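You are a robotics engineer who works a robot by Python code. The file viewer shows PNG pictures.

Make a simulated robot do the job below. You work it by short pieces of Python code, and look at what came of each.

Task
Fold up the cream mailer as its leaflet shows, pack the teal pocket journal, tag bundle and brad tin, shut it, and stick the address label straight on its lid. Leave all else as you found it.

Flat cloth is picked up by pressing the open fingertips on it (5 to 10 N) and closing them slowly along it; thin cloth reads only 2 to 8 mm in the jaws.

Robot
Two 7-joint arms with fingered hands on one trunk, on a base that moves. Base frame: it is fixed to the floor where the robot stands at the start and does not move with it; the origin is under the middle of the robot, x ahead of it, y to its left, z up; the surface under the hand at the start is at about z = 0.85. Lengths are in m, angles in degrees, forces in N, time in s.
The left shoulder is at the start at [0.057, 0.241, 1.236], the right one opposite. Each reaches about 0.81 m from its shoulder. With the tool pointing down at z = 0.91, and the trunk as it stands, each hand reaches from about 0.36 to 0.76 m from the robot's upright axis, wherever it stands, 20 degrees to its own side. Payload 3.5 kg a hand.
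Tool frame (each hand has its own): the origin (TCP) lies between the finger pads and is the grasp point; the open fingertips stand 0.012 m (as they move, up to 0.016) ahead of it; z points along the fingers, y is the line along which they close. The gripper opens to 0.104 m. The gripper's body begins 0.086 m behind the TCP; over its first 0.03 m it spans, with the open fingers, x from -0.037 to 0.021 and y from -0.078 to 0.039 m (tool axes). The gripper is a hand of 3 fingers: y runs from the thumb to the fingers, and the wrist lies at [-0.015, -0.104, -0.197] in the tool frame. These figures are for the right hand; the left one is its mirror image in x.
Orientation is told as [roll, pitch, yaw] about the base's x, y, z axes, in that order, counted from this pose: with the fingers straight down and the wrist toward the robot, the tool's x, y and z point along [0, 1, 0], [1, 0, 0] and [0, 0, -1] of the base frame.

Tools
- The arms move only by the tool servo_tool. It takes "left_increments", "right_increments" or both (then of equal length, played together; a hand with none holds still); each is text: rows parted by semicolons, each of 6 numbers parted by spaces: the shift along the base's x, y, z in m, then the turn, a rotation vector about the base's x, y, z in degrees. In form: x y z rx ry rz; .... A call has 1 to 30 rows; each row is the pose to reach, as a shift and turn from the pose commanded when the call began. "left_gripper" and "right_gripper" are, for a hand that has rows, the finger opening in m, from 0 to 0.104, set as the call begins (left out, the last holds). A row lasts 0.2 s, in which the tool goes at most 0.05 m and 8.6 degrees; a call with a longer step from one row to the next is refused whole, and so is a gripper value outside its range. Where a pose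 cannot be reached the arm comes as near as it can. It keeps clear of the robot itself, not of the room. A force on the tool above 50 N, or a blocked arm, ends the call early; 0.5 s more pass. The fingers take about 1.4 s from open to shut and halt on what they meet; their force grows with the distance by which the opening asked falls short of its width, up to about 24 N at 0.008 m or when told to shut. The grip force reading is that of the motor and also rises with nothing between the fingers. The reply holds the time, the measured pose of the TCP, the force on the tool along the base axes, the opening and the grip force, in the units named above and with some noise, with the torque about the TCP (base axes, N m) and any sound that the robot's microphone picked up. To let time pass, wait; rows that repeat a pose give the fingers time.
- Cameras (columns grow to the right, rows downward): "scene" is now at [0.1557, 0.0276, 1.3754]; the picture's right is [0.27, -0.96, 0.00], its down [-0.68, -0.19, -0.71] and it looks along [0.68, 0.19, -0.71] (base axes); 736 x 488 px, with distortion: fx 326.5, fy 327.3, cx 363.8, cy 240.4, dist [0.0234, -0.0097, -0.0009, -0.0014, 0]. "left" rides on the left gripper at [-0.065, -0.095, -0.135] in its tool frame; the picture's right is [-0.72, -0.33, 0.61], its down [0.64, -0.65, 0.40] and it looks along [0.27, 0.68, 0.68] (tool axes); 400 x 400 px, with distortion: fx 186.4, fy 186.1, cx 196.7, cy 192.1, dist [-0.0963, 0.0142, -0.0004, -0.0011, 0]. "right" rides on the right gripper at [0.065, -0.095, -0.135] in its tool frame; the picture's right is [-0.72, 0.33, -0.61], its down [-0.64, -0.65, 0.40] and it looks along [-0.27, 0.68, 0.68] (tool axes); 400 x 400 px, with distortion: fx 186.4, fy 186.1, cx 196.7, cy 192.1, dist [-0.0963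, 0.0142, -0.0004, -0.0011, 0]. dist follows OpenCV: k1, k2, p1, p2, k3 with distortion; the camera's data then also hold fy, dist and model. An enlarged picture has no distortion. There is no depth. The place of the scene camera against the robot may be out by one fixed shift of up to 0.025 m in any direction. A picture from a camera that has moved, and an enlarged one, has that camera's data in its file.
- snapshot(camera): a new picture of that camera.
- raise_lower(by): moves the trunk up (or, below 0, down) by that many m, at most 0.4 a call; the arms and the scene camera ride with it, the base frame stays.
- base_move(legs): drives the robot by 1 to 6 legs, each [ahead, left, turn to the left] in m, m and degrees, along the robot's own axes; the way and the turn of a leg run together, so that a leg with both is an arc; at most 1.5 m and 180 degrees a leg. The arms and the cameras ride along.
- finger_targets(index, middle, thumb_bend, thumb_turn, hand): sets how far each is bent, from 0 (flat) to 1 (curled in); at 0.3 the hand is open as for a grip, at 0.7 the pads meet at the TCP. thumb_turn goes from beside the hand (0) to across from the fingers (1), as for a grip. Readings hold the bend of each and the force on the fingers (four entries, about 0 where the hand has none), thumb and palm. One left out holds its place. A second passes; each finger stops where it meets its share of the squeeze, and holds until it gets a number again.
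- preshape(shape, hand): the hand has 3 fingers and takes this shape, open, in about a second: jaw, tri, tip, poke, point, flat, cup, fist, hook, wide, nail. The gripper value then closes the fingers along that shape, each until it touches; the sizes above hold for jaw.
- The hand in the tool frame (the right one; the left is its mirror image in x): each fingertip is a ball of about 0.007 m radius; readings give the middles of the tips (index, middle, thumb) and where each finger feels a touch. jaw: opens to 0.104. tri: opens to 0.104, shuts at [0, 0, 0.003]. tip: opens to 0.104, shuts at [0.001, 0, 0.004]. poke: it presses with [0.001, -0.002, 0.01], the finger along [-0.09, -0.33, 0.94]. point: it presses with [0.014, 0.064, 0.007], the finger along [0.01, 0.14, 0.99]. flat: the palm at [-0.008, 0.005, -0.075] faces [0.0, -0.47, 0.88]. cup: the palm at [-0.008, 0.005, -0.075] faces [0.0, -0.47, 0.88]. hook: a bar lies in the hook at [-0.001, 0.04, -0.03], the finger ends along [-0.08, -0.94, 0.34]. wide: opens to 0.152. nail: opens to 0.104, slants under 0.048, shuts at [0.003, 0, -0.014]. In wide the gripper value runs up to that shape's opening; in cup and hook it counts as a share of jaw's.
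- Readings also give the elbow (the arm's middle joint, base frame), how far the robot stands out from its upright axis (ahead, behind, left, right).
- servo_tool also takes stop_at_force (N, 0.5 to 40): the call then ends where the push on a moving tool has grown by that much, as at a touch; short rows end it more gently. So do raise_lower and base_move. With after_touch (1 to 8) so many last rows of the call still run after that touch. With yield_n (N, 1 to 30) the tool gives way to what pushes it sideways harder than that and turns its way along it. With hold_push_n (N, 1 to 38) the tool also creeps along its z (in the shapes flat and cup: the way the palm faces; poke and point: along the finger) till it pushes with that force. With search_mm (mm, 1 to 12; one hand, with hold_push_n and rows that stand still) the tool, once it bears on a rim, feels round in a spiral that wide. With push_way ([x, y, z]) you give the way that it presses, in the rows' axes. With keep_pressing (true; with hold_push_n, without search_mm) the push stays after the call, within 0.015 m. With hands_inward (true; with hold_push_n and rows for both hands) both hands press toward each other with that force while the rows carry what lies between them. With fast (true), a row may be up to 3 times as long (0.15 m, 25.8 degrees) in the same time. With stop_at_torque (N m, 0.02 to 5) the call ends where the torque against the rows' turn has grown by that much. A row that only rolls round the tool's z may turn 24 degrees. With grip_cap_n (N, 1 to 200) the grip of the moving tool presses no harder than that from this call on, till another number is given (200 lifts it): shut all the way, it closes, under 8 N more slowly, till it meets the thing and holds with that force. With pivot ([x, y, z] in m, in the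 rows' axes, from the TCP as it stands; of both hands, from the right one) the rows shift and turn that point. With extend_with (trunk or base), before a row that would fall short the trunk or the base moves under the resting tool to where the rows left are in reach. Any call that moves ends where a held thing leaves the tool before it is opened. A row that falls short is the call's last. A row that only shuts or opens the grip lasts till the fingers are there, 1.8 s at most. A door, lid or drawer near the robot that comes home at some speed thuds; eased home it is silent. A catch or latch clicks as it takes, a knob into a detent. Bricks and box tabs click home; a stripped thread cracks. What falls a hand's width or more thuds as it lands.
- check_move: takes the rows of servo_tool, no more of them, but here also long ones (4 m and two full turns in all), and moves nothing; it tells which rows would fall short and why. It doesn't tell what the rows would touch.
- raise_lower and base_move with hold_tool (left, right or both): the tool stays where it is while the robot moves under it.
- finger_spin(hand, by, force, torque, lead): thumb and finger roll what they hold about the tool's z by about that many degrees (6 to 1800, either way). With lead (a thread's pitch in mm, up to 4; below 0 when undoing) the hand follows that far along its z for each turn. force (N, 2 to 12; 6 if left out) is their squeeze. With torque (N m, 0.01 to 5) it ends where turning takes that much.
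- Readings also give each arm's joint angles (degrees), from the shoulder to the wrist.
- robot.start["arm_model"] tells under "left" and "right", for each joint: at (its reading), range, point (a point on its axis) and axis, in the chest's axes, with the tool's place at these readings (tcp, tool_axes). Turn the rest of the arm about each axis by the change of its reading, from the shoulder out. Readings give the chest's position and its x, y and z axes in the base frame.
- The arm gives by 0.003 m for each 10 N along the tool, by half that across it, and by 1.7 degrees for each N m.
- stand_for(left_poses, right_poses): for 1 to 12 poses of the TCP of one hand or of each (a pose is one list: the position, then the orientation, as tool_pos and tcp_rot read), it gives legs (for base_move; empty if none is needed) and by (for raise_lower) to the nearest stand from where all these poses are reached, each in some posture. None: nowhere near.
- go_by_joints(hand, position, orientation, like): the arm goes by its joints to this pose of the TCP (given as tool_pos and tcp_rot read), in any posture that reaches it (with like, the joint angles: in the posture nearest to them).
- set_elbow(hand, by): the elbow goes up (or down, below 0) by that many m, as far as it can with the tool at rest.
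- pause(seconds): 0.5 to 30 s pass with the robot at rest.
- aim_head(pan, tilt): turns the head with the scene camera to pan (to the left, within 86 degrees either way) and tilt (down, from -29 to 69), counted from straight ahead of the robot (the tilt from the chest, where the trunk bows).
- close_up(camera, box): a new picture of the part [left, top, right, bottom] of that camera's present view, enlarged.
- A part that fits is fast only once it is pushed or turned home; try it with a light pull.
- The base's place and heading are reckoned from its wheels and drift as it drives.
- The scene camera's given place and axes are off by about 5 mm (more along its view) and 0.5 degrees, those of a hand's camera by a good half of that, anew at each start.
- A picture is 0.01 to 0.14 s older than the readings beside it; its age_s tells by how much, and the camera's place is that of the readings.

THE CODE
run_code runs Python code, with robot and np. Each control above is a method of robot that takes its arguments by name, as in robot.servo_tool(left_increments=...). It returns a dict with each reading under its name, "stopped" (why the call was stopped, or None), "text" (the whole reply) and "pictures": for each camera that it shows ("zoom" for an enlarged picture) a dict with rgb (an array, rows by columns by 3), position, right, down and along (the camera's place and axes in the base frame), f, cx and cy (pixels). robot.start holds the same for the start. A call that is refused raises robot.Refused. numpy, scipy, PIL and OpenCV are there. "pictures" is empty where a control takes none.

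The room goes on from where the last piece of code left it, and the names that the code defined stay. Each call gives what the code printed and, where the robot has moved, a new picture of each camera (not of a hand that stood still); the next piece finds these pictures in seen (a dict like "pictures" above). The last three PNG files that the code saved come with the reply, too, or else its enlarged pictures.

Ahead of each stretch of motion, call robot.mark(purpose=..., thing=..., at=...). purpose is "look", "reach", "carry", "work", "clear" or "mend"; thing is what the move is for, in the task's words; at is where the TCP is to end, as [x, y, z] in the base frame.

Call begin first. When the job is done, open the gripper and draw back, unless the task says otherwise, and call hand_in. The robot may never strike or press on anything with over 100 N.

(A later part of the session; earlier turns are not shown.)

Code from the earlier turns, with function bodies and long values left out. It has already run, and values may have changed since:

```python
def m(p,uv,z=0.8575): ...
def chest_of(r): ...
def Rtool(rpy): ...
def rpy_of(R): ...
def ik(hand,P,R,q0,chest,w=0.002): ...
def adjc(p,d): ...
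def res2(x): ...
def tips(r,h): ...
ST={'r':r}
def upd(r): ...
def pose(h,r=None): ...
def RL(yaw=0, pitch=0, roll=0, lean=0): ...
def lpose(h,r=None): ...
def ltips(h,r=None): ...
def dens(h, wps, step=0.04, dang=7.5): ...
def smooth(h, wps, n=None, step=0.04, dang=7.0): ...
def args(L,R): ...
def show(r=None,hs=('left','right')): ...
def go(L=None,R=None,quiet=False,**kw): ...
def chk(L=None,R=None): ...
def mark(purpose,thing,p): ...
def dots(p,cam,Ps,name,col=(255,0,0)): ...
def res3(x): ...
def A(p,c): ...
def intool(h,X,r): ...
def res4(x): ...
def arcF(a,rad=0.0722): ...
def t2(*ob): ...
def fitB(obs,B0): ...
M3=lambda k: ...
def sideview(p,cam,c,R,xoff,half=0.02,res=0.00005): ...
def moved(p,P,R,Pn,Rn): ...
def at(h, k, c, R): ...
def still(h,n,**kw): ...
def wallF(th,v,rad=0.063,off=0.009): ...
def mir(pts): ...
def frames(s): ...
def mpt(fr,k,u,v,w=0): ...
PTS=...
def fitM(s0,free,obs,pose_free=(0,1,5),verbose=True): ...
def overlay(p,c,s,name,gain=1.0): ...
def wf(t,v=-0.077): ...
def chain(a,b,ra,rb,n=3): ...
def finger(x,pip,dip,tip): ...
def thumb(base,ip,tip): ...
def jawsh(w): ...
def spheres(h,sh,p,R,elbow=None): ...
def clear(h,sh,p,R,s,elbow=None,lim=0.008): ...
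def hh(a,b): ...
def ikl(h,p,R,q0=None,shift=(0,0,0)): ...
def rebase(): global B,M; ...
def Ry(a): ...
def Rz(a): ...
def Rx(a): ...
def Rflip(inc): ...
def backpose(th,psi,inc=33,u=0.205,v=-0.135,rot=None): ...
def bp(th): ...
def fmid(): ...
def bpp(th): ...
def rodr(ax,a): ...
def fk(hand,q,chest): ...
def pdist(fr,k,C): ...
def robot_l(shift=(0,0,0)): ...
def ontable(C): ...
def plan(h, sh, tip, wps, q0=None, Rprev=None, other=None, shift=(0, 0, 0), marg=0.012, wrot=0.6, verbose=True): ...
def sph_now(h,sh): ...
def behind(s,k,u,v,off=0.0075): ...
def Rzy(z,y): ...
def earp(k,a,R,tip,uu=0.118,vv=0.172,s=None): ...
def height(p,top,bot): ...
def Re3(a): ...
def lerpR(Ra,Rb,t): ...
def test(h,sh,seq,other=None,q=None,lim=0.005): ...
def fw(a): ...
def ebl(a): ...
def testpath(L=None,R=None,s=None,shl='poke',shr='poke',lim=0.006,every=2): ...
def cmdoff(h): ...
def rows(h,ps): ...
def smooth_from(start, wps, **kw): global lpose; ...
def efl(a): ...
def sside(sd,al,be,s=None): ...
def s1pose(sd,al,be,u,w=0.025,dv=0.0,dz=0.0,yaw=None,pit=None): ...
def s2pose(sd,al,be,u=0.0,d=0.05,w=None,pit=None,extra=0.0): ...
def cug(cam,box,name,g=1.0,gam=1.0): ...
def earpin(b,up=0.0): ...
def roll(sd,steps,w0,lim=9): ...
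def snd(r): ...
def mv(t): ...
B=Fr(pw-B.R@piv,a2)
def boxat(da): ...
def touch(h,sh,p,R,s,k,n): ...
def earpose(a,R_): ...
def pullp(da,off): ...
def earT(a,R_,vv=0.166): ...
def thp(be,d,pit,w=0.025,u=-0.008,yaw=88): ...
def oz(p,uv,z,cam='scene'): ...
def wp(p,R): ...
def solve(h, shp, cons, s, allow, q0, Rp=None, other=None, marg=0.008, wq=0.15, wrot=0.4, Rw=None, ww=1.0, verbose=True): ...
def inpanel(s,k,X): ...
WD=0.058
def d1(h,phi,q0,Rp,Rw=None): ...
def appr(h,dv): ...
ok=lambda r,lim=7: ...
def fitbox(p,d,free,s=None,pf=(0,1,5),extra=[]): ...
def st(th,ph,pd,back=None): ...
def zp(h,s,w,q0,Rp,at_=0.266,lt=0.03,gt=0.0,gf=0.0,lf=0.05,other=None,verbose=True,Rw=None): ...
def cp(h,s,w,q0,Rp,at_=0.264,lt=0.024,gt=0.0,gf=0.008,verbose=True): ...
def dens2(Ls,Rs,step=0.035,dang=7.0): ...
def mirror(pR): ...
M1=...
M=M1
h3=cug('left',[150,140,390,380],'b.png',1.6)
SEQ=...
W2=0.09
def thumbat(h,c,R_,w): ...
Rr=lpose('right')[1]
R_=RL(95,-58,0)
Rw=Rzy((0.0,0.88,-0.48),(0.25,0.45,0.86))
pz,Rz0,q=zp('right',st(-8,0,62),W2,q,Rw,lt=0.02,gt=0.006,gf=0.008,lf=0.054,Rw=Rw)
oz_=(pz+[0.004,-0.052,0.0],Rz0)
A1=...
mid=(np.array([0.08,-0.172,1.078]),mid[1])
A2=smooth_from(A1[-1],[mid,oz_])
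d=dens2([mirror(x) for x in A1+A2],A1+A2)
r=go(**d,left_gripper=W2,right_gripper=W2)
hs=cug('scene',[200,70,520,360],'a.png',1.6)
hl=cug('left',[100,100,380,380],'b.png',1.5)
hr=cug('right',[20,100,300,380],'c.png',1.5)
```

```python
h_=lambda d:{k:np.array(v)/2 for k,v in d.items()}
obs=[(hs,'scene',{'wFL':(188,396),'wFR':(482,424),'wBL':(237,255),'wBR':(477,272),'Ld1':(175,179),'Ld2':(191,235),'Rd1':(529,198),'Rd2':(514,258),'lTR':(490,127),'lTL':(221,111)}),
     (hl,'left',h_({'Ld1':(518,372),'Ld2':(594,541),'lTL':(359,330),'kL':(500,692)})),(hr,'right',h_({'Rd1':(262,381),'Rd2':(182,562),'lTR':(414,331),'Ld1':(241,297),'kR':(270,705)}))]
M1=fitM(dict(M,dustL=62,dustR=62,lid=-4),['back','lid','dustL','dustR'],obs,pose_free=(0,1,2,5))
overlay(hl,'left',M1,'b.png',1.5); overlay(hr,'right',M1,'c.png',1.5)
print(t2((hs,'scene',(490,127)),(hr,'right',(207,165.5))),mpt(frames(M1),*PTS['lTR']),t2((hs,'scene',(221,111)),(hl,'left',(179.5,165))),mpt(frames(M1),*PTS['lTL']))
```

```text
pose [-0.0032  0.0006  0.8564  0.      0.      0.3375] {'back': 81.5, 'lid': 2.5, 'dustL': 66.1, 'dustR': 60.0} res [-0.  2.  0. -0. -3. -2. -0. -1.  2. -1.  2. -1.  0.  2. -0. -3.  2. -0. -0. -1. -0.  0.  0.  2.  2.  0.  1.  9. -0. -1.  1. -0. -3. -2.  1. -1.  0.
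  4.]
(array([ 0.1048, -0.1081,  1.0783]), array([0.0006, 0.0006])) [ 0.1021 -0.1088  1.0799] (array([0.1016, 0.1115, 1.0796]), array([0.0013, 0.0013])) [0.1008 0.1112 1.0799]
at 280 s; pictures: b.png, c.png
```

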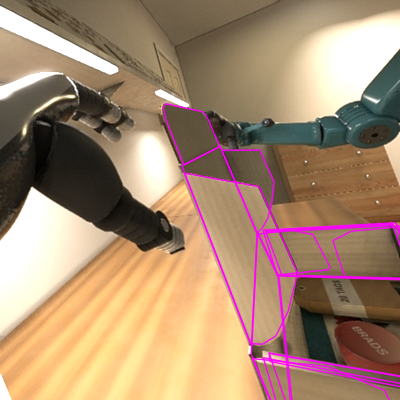

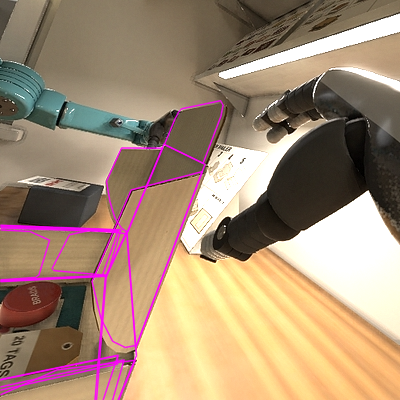

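```python
M=M1; M['pose'][0]+=0.001; rebase(); M['pose'][0]=0
kw0=dict(lt=0.019,lf=0.054,at_=0.266)
SEQ=[(st(-6,0,62),dict(kw0,gt=0.006,gf=0.008)),(st(-6,0,66),dict(kw0,gf=0.005)),(st(-6,0,85),dict(kw0,gf=0.003)),(st(-6,0,103),dict(kw0,gf=0.002))]
q=np.array(ST['r']['right_joint angles']); R_=lpose('right')[1]; Rs=[]
for s,kw in SEQ: p,R_,q=zp('right',s,W2,q,R_,**kw); Rs.append((p,R_))
d=dens2([mirror(x) for x in Rs],Rs,step=0.022); testpath(L=d['L'][:3],R=d['R'][:3],s=st(-6,0,63),shl=jawsh(W2),shr=jawsh(W2),every=1,lim=0.002)
t=robot.check_move(**args(d['L'],d['R']))['text']; print(len(d['L']),t[:100])
if t.startswith('every row'):
    mark('work','cream mailer',Rs[-1][0])
    ST['raw']=True; r=go(**d); ST['raw']=False
    for h in ('left','right'): print(inpanel(SEQ[-1][0],'lid',ltips(h)))
    hs=cug('scene',[200,70,520,360],'a.png',1.6); overlay(hs,'scene',st(-6,0,98),'a.png',1.5); hl=cug('left',[100,100,380,380],'b.png',1.5); hr=cug('right',[20,100,300,380],'c.png',1.5)
```

```text
r [ 0.113 -0.111  1.086] [ 40. -54.  48.] [ 39  25 -17  82 120 -61 -51] con [ 0.   0.1  0.1  0.   0.1  0.  -0.3] {'dustR': (6, 17)} 
r [ 0.109 -0.108  1.087] [ 44. -56.  43.] [ 36  22 -12  84 118 -61 -50] con [ 0.  0.  0.  0.  0.  0. -0.] {'tuck': (5, 5), 'dustR': (0, 17)} 
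r [ 0.106 -0.104  1.088] [ 46. -56.  41.] [ 34  20 -10  86 115 -60 -48] con [ 0.  0.  0.  0.  0.  0. -0.] {'tuck': (3, 5), 'dustR': (0, 17)} 
r [ 0.104 -0.098  1.088] [ 47. -56.  39.] [ 33  18  -9  87 113 -60 -46] con [ 0.  0.  0.  0.  0.  0. -0.] {'tuck': (2, 5), 'dustR': (0, 17)} 
rows 3 flags 0
6 every row is in reach
left fingertips at the last pose, as now bent (base frame): [[0.661, 0.187, 1.
t 281.9 stopped None []
  left [0.1039 0.0998 1.0897] rpy [-46.9 -55.2 -39.5] F [0.2 4.7 0.2] w 0.0896 ff [0.0, 0.0, 0.1, 0.1, 4.0, 0.0] q [ 51.  29. -31.  65. 140. -69. -61.]
  right [ 0.1049 -0.0999  1.0899] rpy [ 46.8 -55.2  39.5] F [-0.7 -3.9  0.4] w 0.0914 ff [0.0, 0.1, 0.0, 0.0, 3.9, 0.0] q [ 36.  28. -21.  87. 126. -52. -51.]
[[ 0.3594  0.0762 -0.011 ]
 [ 0.3541  0.0781 -0.0262]
 [ 0.2663  0.1182  0.0204]]
[[ 0.3603 -0.0771 -0.0116]
 [ 0.3547 -0.0784 -0.0284]
 [ 0.2656 -0.1181  0.0195]]
at 283 s; pictures: scene, right, left, a.png, b.png, c.png
```

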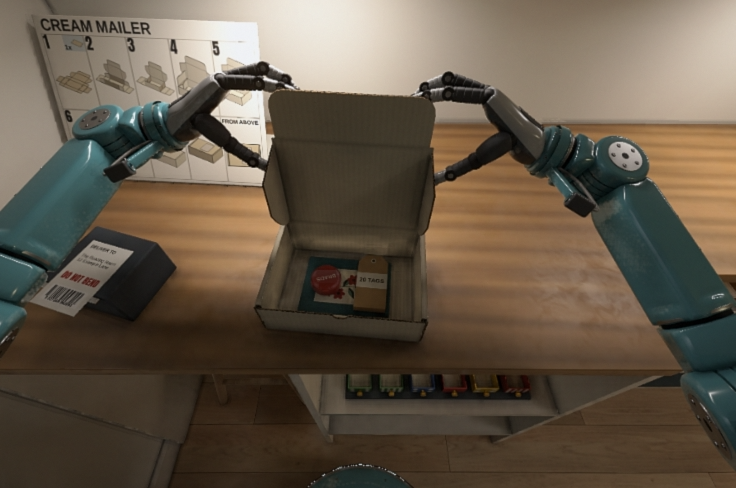

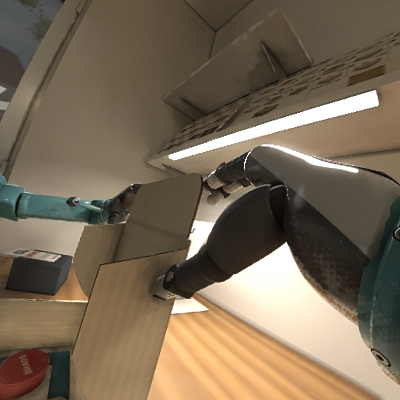

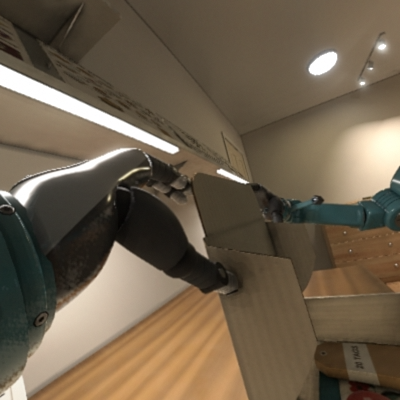

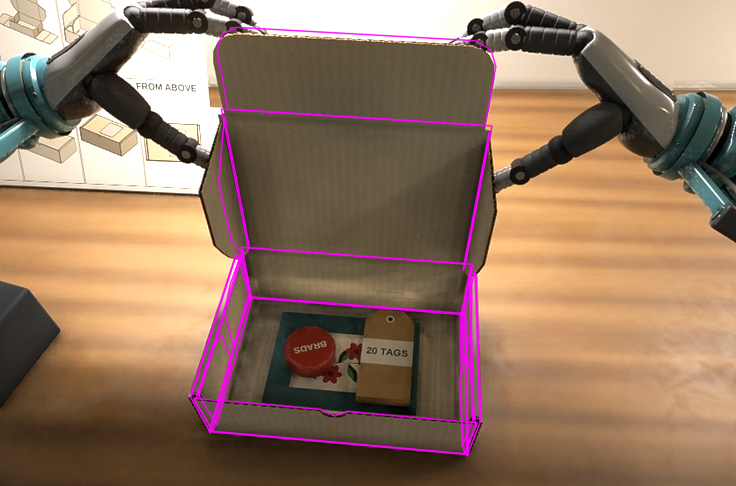

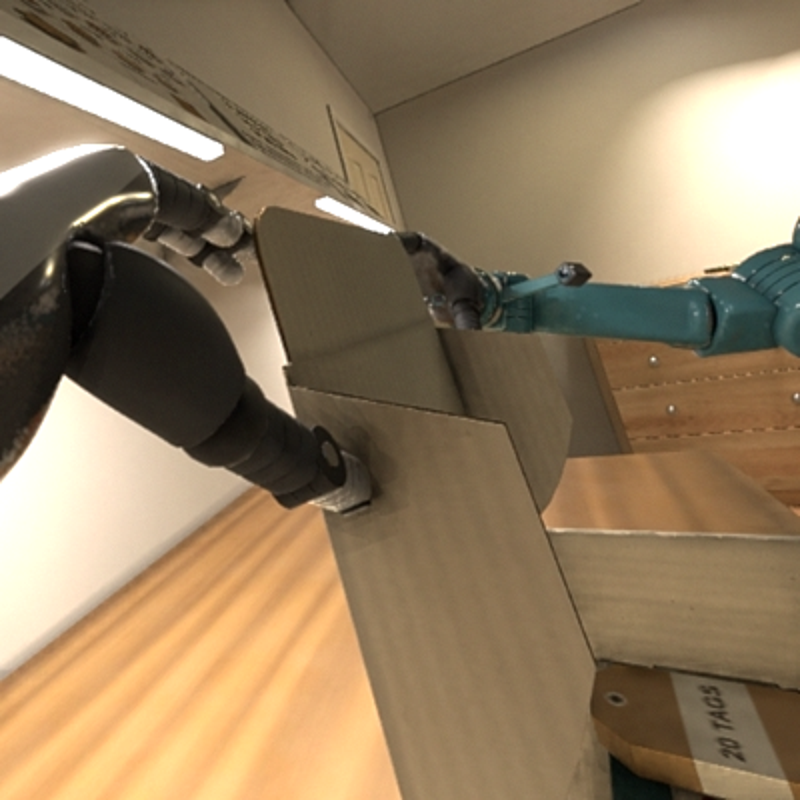

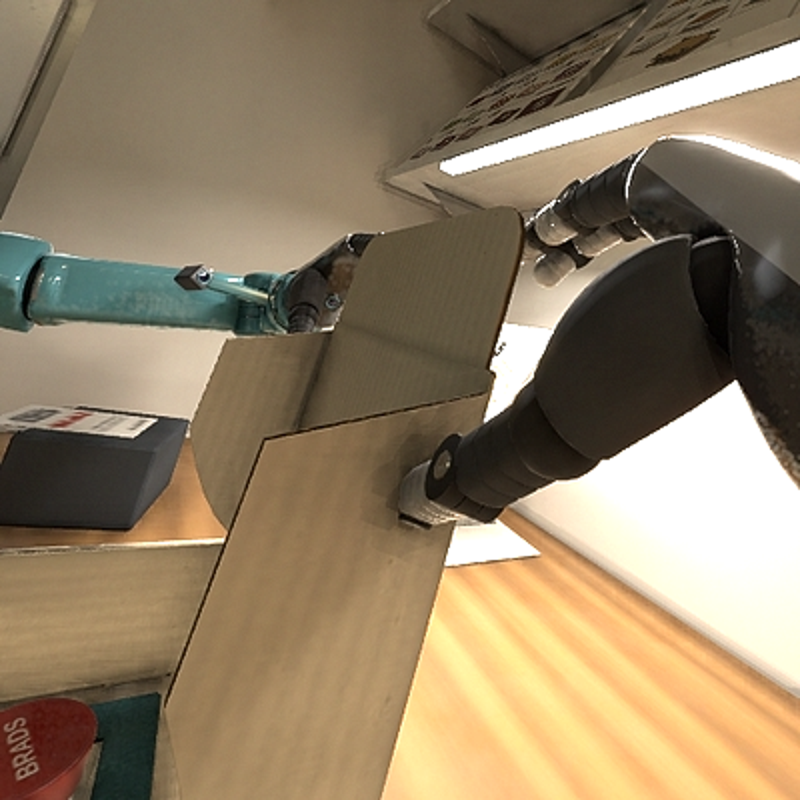

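```python
hs=cug('scene',[200,70,520,360],'a.png',1.6)
obs=[(hs,'scene',{'Ld1':(199,195),'Ld2':(213,248),'Rd1':(497,207),'Rd2':(484,267),'lTR':(491,130)}),(hl,'left',h_({'Ld1':(503,423),'lTL':(286,366)})),(hr,'right',h_({'Rd1':(264,439),'lTR':(493,372),'Ld1':(229,339)}))]
M1=fitM(st(-6,0,85),['lid','dustL','dustR'],obs,pose_free=(1,))
for h in ('left','right'): print(inpanel(M1,'dust'+h[0].upper(),ltips(h)[2]),inpanel(M1,'tuck',ltips(h)[0]),ST['r'][h+'_touch'],ST['r'][h+'_fingertips'][2])
```

```text
pose [0.     0.0006 0.8564 0.     0.     0.    ] {'lid': 4.8, 'dustL': 85.7, 'dustR': 83.8} res [-0. -7.  1. -6. -0.  2. -0. -5.  0. -0.  0.  1.  2. -0.  3. -0. -3. -2. -1. -1.]
[ 0.2671  0.1273 -0.0073] [ 0.3588  0.0757 -0.0194] [None, None, [0.0003, -0.0529, 0.0076]] [0.0008, -0.0549, 0.0018]
[ 0.2663 -0.1267 -0.0079] [ 0.3597 -0.0777 -0.02  ] [None, None, [0.0017, -0.0524, 0.0077]] [-0.0011, -0.0557, 0.0024]
at 283 s; pictures: a.png
```

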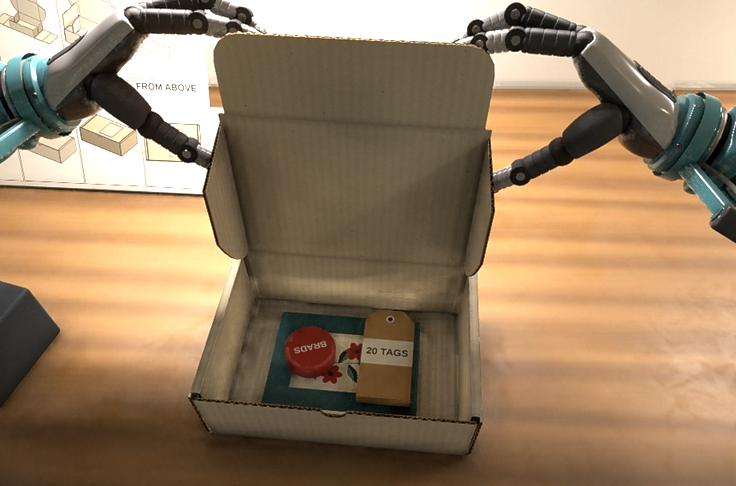

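```python
M['pose'][1]=0.0003; rebase()
def zq(h,s,w,q0,Rp,T,gf=0.0,lf=0.054,verbose=True,vmin=0.04):
    sg=1 if h=='left' else -1; k='dustL' if sg>0 else 'dustR'; Rk,tk=frames(s)['tuck']
    tgt=mpt(frames(s),'lid',T[0],sg*T[1],T[2])
    def cons(C,p,R):
        f=(C[[5,11]]-tk)@Rk; m=f[np.argmax(f[:,2])]
        return np.r_[(C[17]-tgt)*400,(m[2]+0.0095+gf)*400,max(0,sg*m[1]-0.085)*300,max(0,vmin-sg*m[1])*100,(m[0]-0.305-lf)*150]
    s2=dict(s,dustL=135,dustR=135)
    return solve(h,jawsh(w),cons,s2,{k:[14,15,16,17],'lid':[16,17,3,4,9,10],'tuck':[3,4,5,9,10,11],'sideL':[17],'sideR':[17],'spineL':[17],'spineR':[17],'inL':[17],'inR':[17],'eFL':[17],'eFR':[17],'front':[5,11]},q0,Rp,marg=0.004,verbose=verbose)
T=np.array([0.2665,0.1105,0.0175])
def sweep(seq,w):
    q=np.array(ST['r']['right_joint angles']); R_=lpose('right')[1]; Rs=[]
    for th,ph,kw in seq: p,R_,q=zq('right',st(th,ph,100),w,q,R_,kw.pop('T',T),**kw); Rs.append((p,R_))
    return dens2([mirror(x) for x in Rs],Rs,step=0.025)
def run2(d,**kw):
    t=robot.check_move(**args(d['L'],d['R']))['text']; print(len(d['L']),t.split('\n')[0][:300])
    if t.startswith('every row'): return go(**d,**kw)
def looks(s):
    global hs,hl,hr
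    hs=cug('scene',[200,70,520,360],'a.png',1.6); hl=cug('left',[100,100,400,400],'b.png',1.5); hr=cug('right',[0,100,300,400],'c.png',1.5)
    for h in ('left','right'): print(inpanel(s,'lid',ltips(h)[2]),inpanel(s,'tuck',ltips(h)[:2]).round(4).tolist())
d=sweep([(-3.7,0,dict(gf=0.006)),(3,2,dict(gf=0.001)),(14,6,{})],W2)
ST['raw']=False; r=run2(d); looks(st(14,6,100))
```

```text
r [ 0.101 -0.095  1.088] [ 46. -57.  40.] [ 34  24 -16  89 120 -53 -50] con [ 0.  0.  0.  0.  0.  0. -0.] {'tuck': (6, 5), 'dustR': (5, 17)} 
r [ 0.079 -0.093  1.089] [ 30. -62.  57.] [ 32  21 -13  91 118 -60 -57] con [-0.  0.  0. -0.  0.  0. -0.] {'tuck': (1, 5), 'dustR': (5, 17)} 
r [ 0.046 -0.091  1.083] [  4. -65.  85.] [ 29  19  -9  94 117 -68 -67] con [-0.  0.  0. -0.  0.  0. -0.] {'tuck': (0, 5), 'dustR': (5, 17)} 
5 every row is in reach
t 284.1 stopped None []
  left [0.0461 0.095  1.0834] rpy [ -3.4 -65.  -85. ] F [0.4 6.  2.7] w 0.0893 ff [1.0, 0.1, 0.1, 0.0, 4.8, 0.0] q [ 44.  30. -25.  74. 139. -78. -80.]
  right [ 0.0472 -0.0933  1.0829] rpy [  4.7 -65.4  84.3] F [-2.2 -6.2  1.5] w 0.0901 ff [0.2, 0.0, 0.0, 0.1, 6.3, 0.0] q [ 31.  26. -18.  93. 127. -62. -72.]
[0.2681 0.1137 0.0177] [[0.3579, 0.0692, -0.0092], [0.3519, 0.0692, -0.0242]]
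[ 0.2673 -0.1119  0.019 ] [[0.3578, -0.0686, -0.0101], [0.3512, -0.0677, -0.0266]]
at 284 s; pictures: scene, right, left, a.png, b.png, c.png
```

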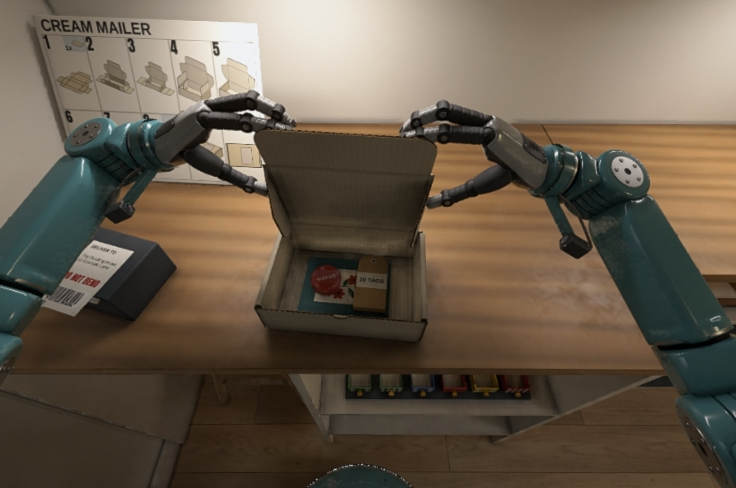

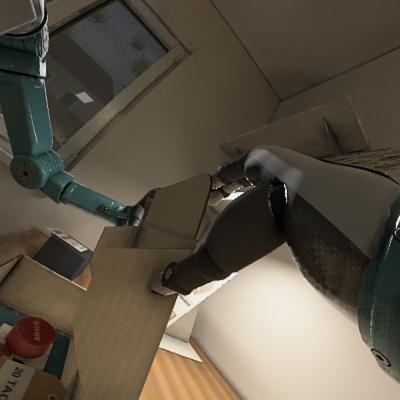

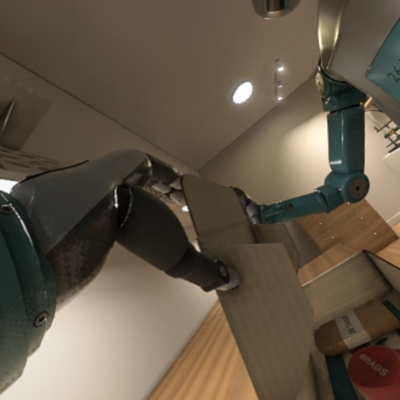

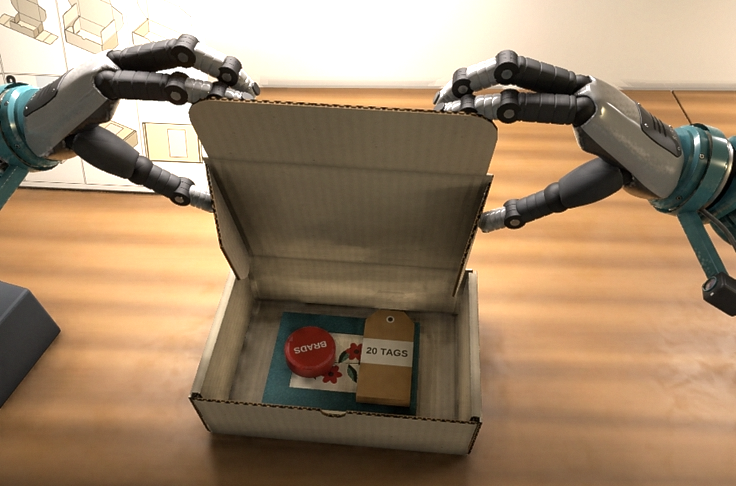

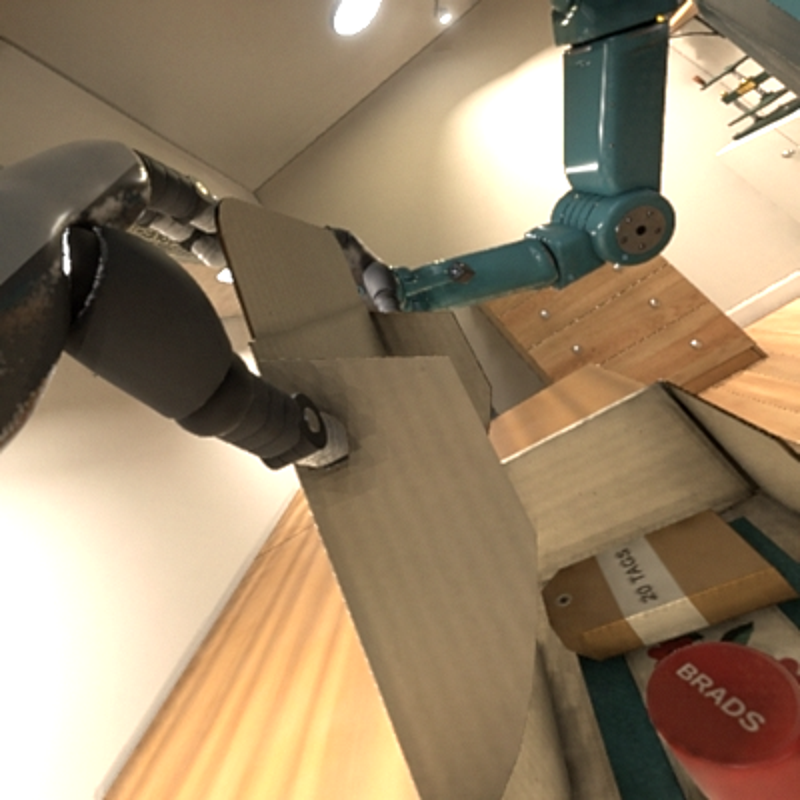

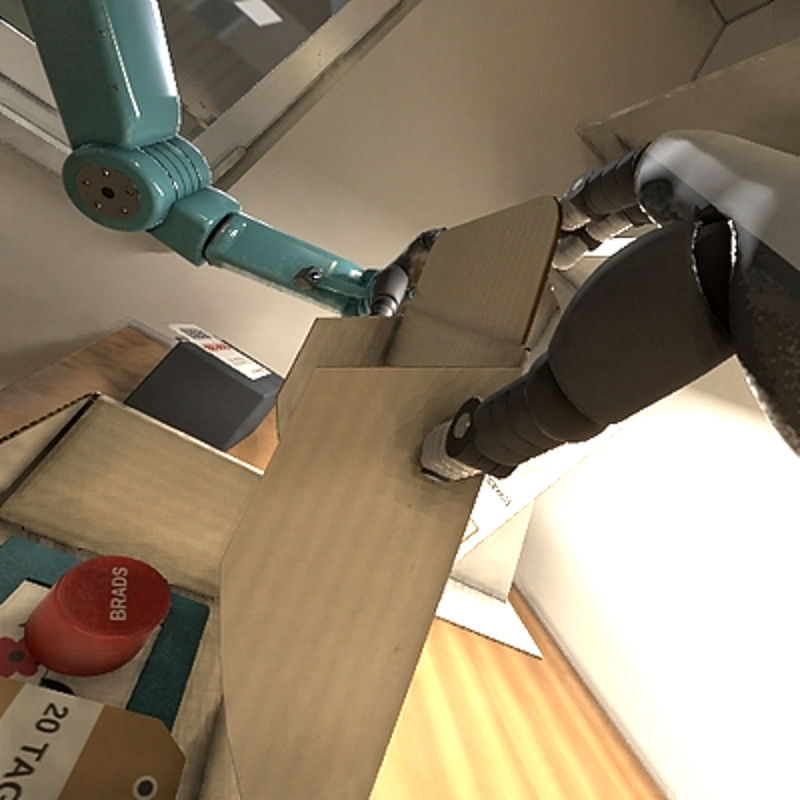

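```python
T=np.array([0.2665,0.111,0.0175])
d=sweep([(25,9,{}),(36,12,{}),(46,16,{})],W2)
r=run2(d); looks(st(46,16,100)); snd(r)
```

```text
r [ 0.016 -0.091  1.071] [-19. -62. 110.] [ 28  23 -13  97 122 -71 -79] con [-0.  0.  0. -0.  0.  0. -0.] {'tuck': (0, 5), 'dustR': (5, 17)} 
r [-0.011 -0.09   1.054] [-35. -55. 128.] [ 25  22 -12  99 119 -78 -87] con [-0.  0.  0. -0.  0.  0. -0.] {'tuck': (0, 5), 'dustR': (5, 17)} 
r [-0.032 -0.089  1.033] [-42. -46. 137.] [ 24  24 -14 103 116 -81 -94] con [-0.  0. -0. -0.  0.  0. -0.] {'tuck': (0, 5), 'dustR': (5, 17)} 
6 every row is in reach
t 285.9 stopped None []
  left [-0.0323  0.0902  1.0327] rpy [  42.1  -46.9 -137.2] F [-2.7  4.4  0.4] w 0.0895 ff [0.8, 0.0, 0.0, 0.0, 4.6, 0.1] q [  37.   32.  -24.   85.  133.  -92. -105.]
  right [-0.0322 -0.0909  1.0334] rpy [-42.2 -46.4 136.8] F [-0.3 -5.5  0.8] w 0.0892 ff [1.6, 0.0, 0.1, 0.1, 4.7, 0.0] q [ 25.  28. -18. 102. 121. -76. -97.]
[0.2651 0.1131 0.0196] [[0.3575, 0.0638, -0.009], [0.3487, 0.0599, -0.0219]]
[ 0.2655 -0.1135  0.0183] [[0.3582, -0.0648, -0.0094], [0.3487, -0.0598, -0.0235]]
[]
at 286 s; pictures: scene, right, left, a.png, b.png, c.png
```

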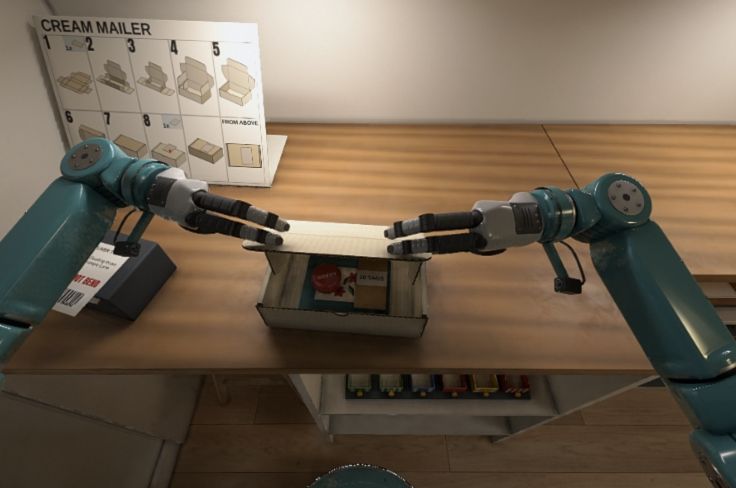

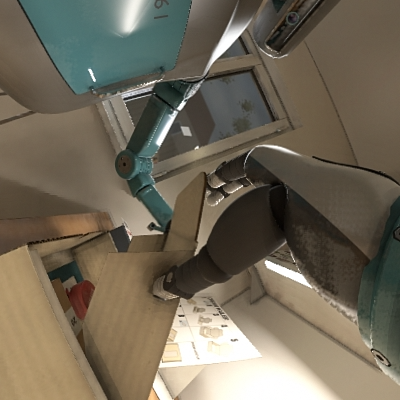

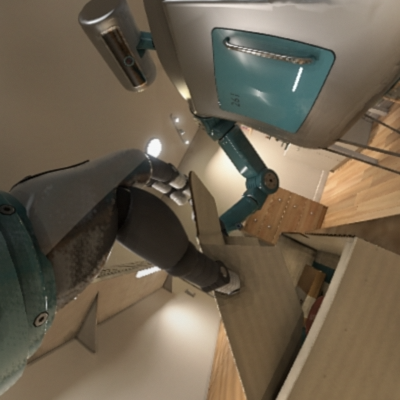

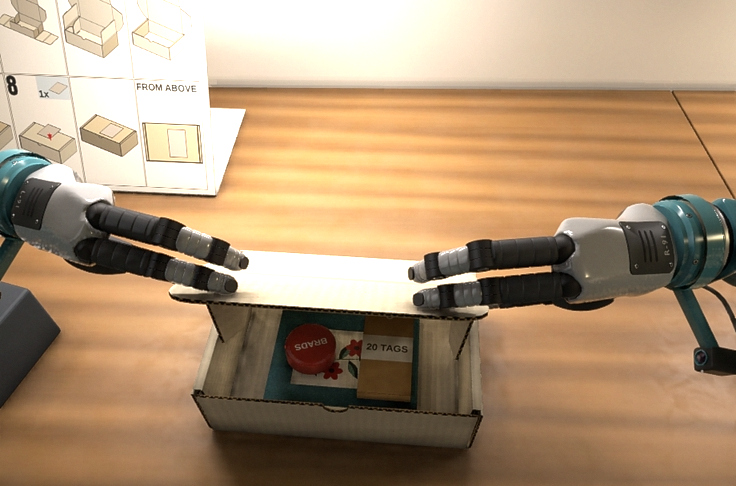

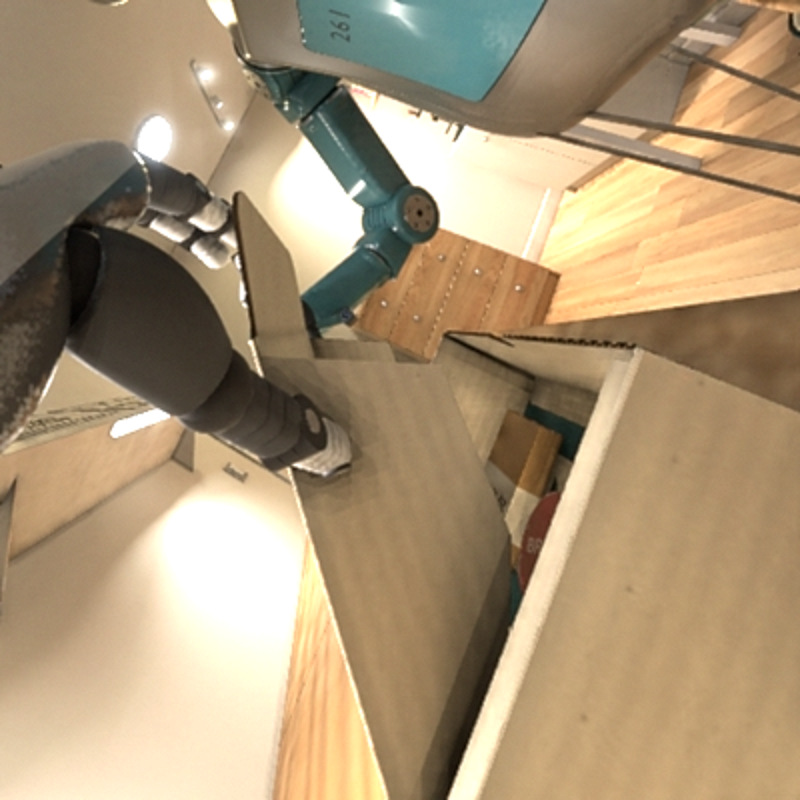

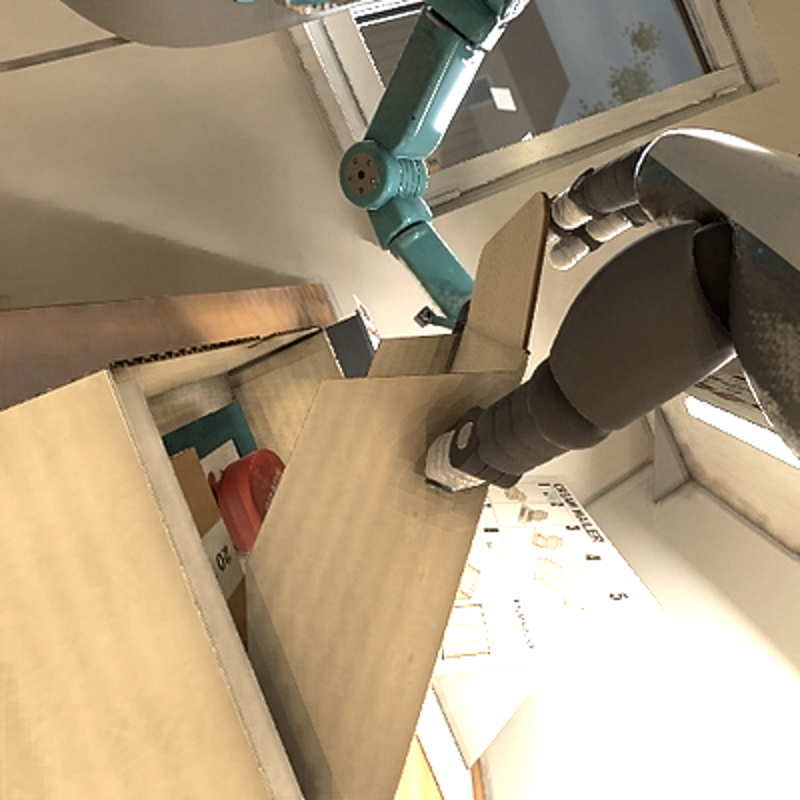

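```python
obs=[(hs,'scene',{'wFL':(191,393),'wFR':(482,416),'nL':(322,404),'nR':(349,407)}),(hl,'left',h_({'Ld1':(441,364),'lTL':(253,342),'wFL':(644,349)})),(hr,'right',h_({'Rd1':(322,379),'lTR':(528,352),'wFR':(107,370),'Ld1':(382,338)}))]
M1=fitM(st(46,16,100),['lid','dustL','dustR'],obs,pose_free=(0,1,5))
print('theta',M1['lid']-90+M1['back'])
overlay(hl,'left',M1,'b.png',1.5); overlay(hr,'right',M1,'c.png',1.5); overlay(hs,'scene',M1,'a.png',1.5)
for h in ('left','right'): print(inpanel(M1,'lid',ltips(h)[2]),inpanel(M1,'tuck',ltips(h)[:2]).round(4).tolist())
print(t2((hs,'scene',(191,393)),(hl,'left',(322,174.5))),t2((hs,'scene',(482,416)),(hr,'right',(53.5,185))))
```

```text
pose [ 0.0032 -0.0006  0.8564  0.      0.      0.7982] {'lid': 56.4, 'dustL': 101.4, 'dustR': 96.9} res [ -1.   3.   1.   1.   0.   2.  -0.   1.  -0.  11.   0.   7.  -3.  -4.   0.   7.  -1.   3.   3. -11.   0.   2.]
theta 47.9608037631194
[0.267  0.1138 0.0168] [[0.3578, 0.0653, -0.0148], [0.3485, 0.0612, -0.0273]]
[ 0.2697 -0.1128  0.0176] [[0.36, -0.0632, -0.0144], [0.35, -0.0585, -0.0283]]
(array([-0.0761,  0.1205,  0.927 ]), array([0.0006, 0.0006])) (array([-0.0714, -0.1227,  0.9246]), array([0.0011, 0.0011]))
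at 286 s; pictures: b.png, c.png, a.png
```

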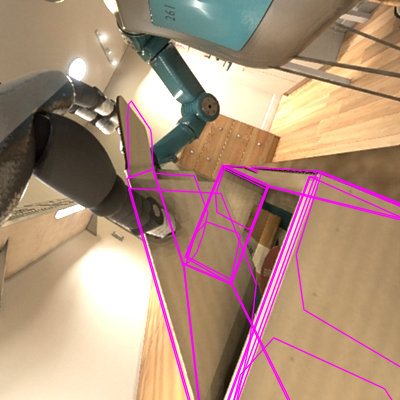

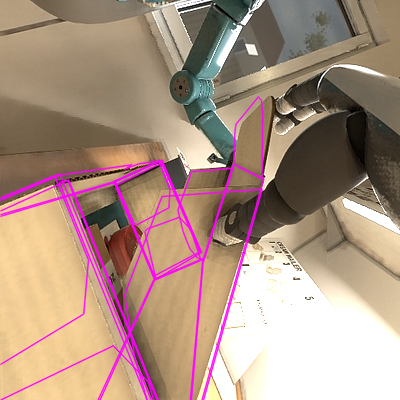

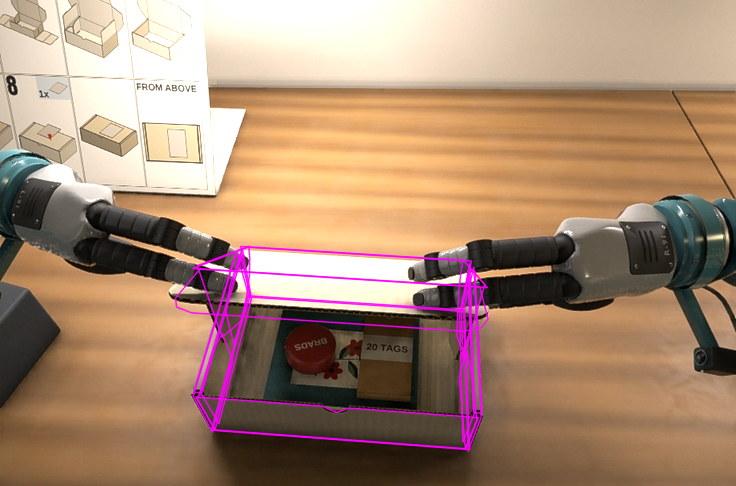

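```python
Mx=st(46,10,100,back=88); Mx['pose']=np.array([0.006,-0.001,0.855,0,0,1.1])
obs=[(hl,'left',h_({'Ld1':(441,364),'lTL':(253,342),'tL':(243,194)})),(hr,'right',h_({'Rd1':(322,379),'lTR':(528,352),'Ld1':(382,338),'tR':(540,193)}))]
M1=fitM(Mx,['back','lid','tuck','dustL','dustR'],obs,pose_free=())
M=M1; rebase(); th=M['lid']-90+M['back']; print('theta',th,'hinge',mpt(frames(M),'lid',0.152,0,0))
for h in ('left','right'): print(inpanel(M,'lid',ltips(h)[2]),inpanel(M,'tuck',ltips(h)[:2]).round(4).tolist())
T=np.array([0.268,0.111,0.017]); W3=0.082
d=sweep([(th,22,dict(lf=0.053)),(th,38,dict(lf=0.053)),(th,54,dict(lf=0.052))],W3)
```

```text
pose [ 0.006 -0.001  0.855  0.     0.     1.1  ] {'back': 88.1, 'lid': 48.6, 'tuck': 8.9, 'dustL': 100.7, 'dustR': 94.6} res [-0.  3.  0.  1. -1.  1. -0. -0.  0. -2.  0. -1. -1. -3.]
theta 46.702719796120896 hinge [0.0808 0.     0.9262]
[0.2626 0.1143 0.0147] [[0.3553, 0.0661, -0.0075], [0.3479, 0.0619, -0.0213]]
[ 0.2662 -0.1123  0.0163] [[0.358, -0.0624, -0.0064], [0.35, -0.0578, -0.0216]]
r [-0.043 -0.094  1.029] [-50. -45. 145.] [  25   26  -16   99  122  -83 -104] con [-0.  0.  0.  0.  0.  0. -0.] {'tuck': (0, 5), 'dustR': (5, 17)} 
r [-0.047 -0.089  1.023] [-48. -35. 141.] [  25   29  -18  107  114  -79 -102] con [ 0. -0. -0. -0.  0.  0.  0.] {'tuck': (0, 5), 'dustR': (5, 17)} 
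r [-0.048 -0.083  1.016] [-46. -25. 136.] [ 25  31 -20 115 103 -73 -97] con [ 0. -0. -0. -0.  0.  0.  0.] {'tuck': (0, 5), 'dustR': (5, 17)}
at 286 s; pictures: none, as the robot has not moved
```

```python
T=np.array([0.2645,0.111,0.0155])
d=sweep([(th,16,dict(lf=0.053,gf=-0.002)),(th,28,dict(lf=0.053,gf=-0.002)),(th,41,dict(lf=0.053,gf=-0.002)),(th,54,dict(lf=0.052,gf=-0.002))],W3)
r=run2(d,left_gripper=W3,right_gripper=W3); looks(st(th,54,100)); snd(r)
```

```text
r [-0.04 -0.1   1.03] [-58. -49. 154.] [  26   23  -16   92  128  -88 -110] con [-0.   0.   0.  -0.1  0.   0.  -0. ] {'tuck': (-2, 5), 'dustR': (4, 17)} 
r [-0.044 -0.095  1.025] [-56. -41. 150.] [  25   26  -16   98  122  -84 -110] con [ 0.   0.  -0.  -0.1  0.   0.   0. ] {'tuck': (-2, 5), 'dustR': (4, 17)} 
r [-0.046 -0.09   1.02 ] [-53. -33. 145.] [  24   28  -17  106  115  -79 -108] con [ 0.   0.  -0.  -0.1  0.   0.   0. ] {'tuck': (-2, 5), 'dustR': (4, 17)} 
r [-0.046 -0.085  1.014] [-51. -25. 139.] [  23   30  -19  114  106  -74 -104] con [ 0.  -0.  -0.  -0.1  0.   0.   0. ] {'tuck': (-2, 5), 'dustR': (4, 17)} 
8 every row is in reach
t 288.2 stopped None []
  left [-0.0464  0.0852  1.0153] rpy [  51.1  -24.9 -139.2] F [-0.4  3.7 -0.5] w 0.0705 ff [3.6, 0.0, 0.0, 0.0, 4.5, 0.0] q [  31.   37.  -22.  102.  120.  -83. -115.]
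  right [-0.0449 -0.0852  1.0134] rpy [-51.  -25.1 139.1] F [ 0.8 -3.8  0.9] w 0.0778 ff [1.2, 0.0, 0.1, 0.0, 4.0, 0.0] q [  24.   31.  -20.  113.  107.  -73. -104.]
[0.2659 0.1121 0.0186] [[0.3527, 0.0585, -0.0048], [0.3396, 0.055, -0.0148]]
[ 0.2616 -0.1136  0.0193] [[0.3531, -0.0575, -0.004], [0.34, -0.0525, -0.0142]]
[]
at 288 s; pictures: scene, right, left, a.png, b.png, c.png
```

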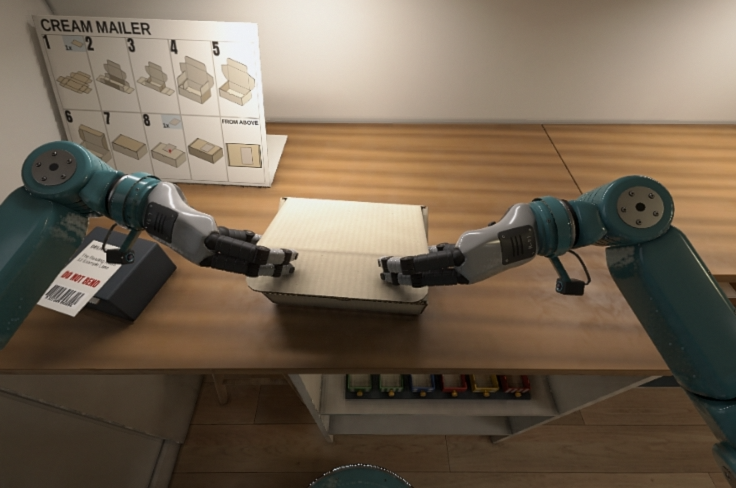

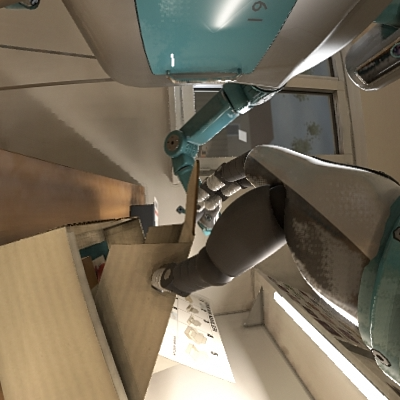

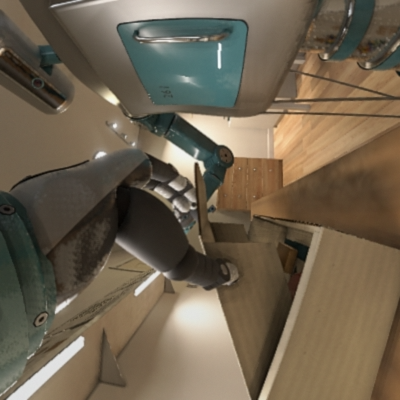

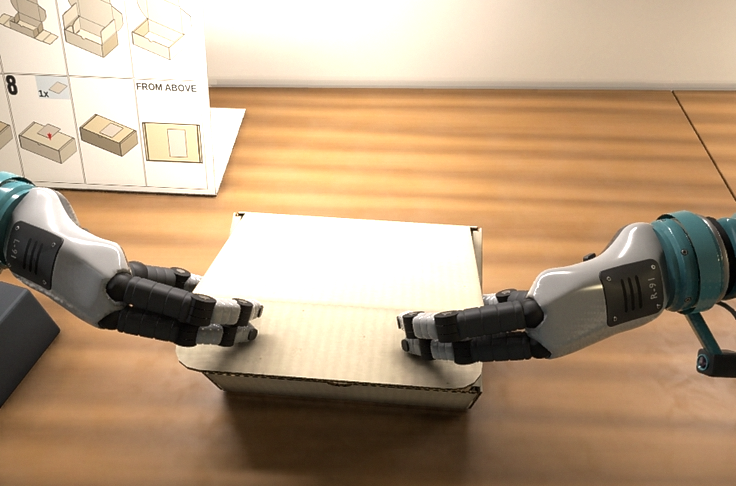

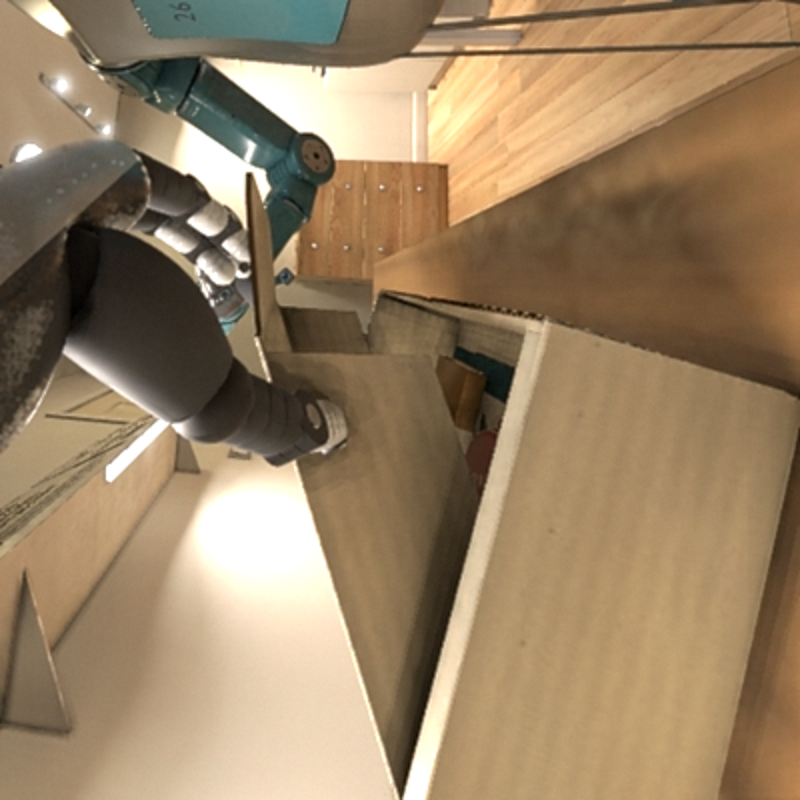

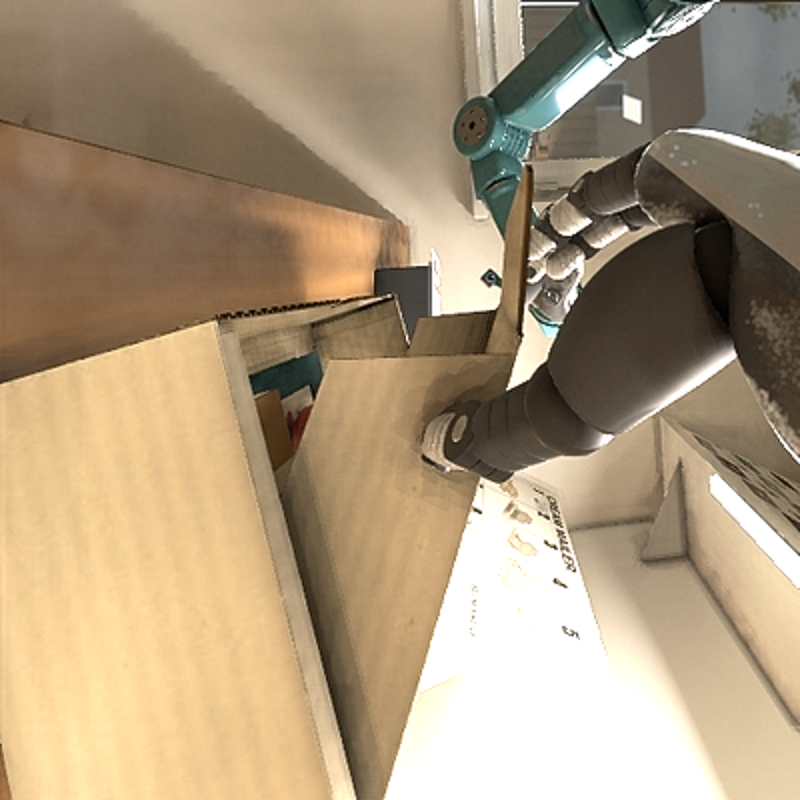

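```python
obs=[(hs,'scene',{'wBL':(234,213),'wBR':(482,227),'wFR':(482,388)}),(hl,'left',h_({'Ld1':(428,355),'lTL':(256,337),'tL':(249,174),'wFL':(551,321),'Rd1':(355,311)})),(hr,'right',h_({'Rd1':(329,359),'lTR':(522,336),'Ld1':(420,317),'tR':(529,166),'wFR':(216,319)}))]
Mx=st(58,20,100); Mx['pose']=np.array([0.02,0,0.855,0,0,0])
M1=fitM(Mx,['back','lid','tuck','dustL','dustR'],obs,pose_free=(0,1,5)); print('theta',M1['lid']-90+M1['back'])
overlay(hl,'left',M1,'b.png',1.5); overlay(hr,'right',M1,'c.png',1.5); overlay(hs,'scene',M1,'a.png',1.5)
for h in ('left','right'): print(inpanel(M1,'lid',ltips(h)[2]),inpanel(M1,'tuck',ltips(h)[:2]).round(4).tolist())
print([l for l in ST['r']['text'].split('\n') if 'touch' in l or 'grasp' in l or 'bend' in l])
```

```text
pose [ 0.0239  0.0004  0.855   0.      0.     -0.0749] {'back': 105.7, 'lid': 38.4, 'tuck': 26.2, 'dustL': 111.4, 'dustR': 99.6} res [  6.  20.  -8.  20.  -0.  -0.  -0. -17.   4.   4.   0.   2.  -4.  -0.   0.  -8.   0. -22.  -3.   2.  -0. -10.  -0.   3.   8.   0.]
theta 54.02503190217271
[0.2705 0.1117 0.0029] [[0.3435, 0.058, -0.0071], [0.3347, 0.0545, -0.021]]
[ 0.2661 -0.1141  0.0039] [[0.3435, -0.058, -0.0063], [0.3347, -0.053, -0.0204]]
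['left_grasp_force: 0.4', 'left_bend: [0.43, 0.44, 0.42, 0.97]', 'left_touch: [[-0.0091, 0.0436, 0.0086], -, [-0.0001, -0.0432, 0.0063]]', 'right_grasp_force: 0.2', 'right_bend: [0.42, 0.41, 0.4, 0.97]', 'right_touch: [[0.0101, 0.0418, 0.0068], -, [0.0007, -0.0467, 0.0059]]']
at 288 s; pictures: b.png, c.png, a.png
```

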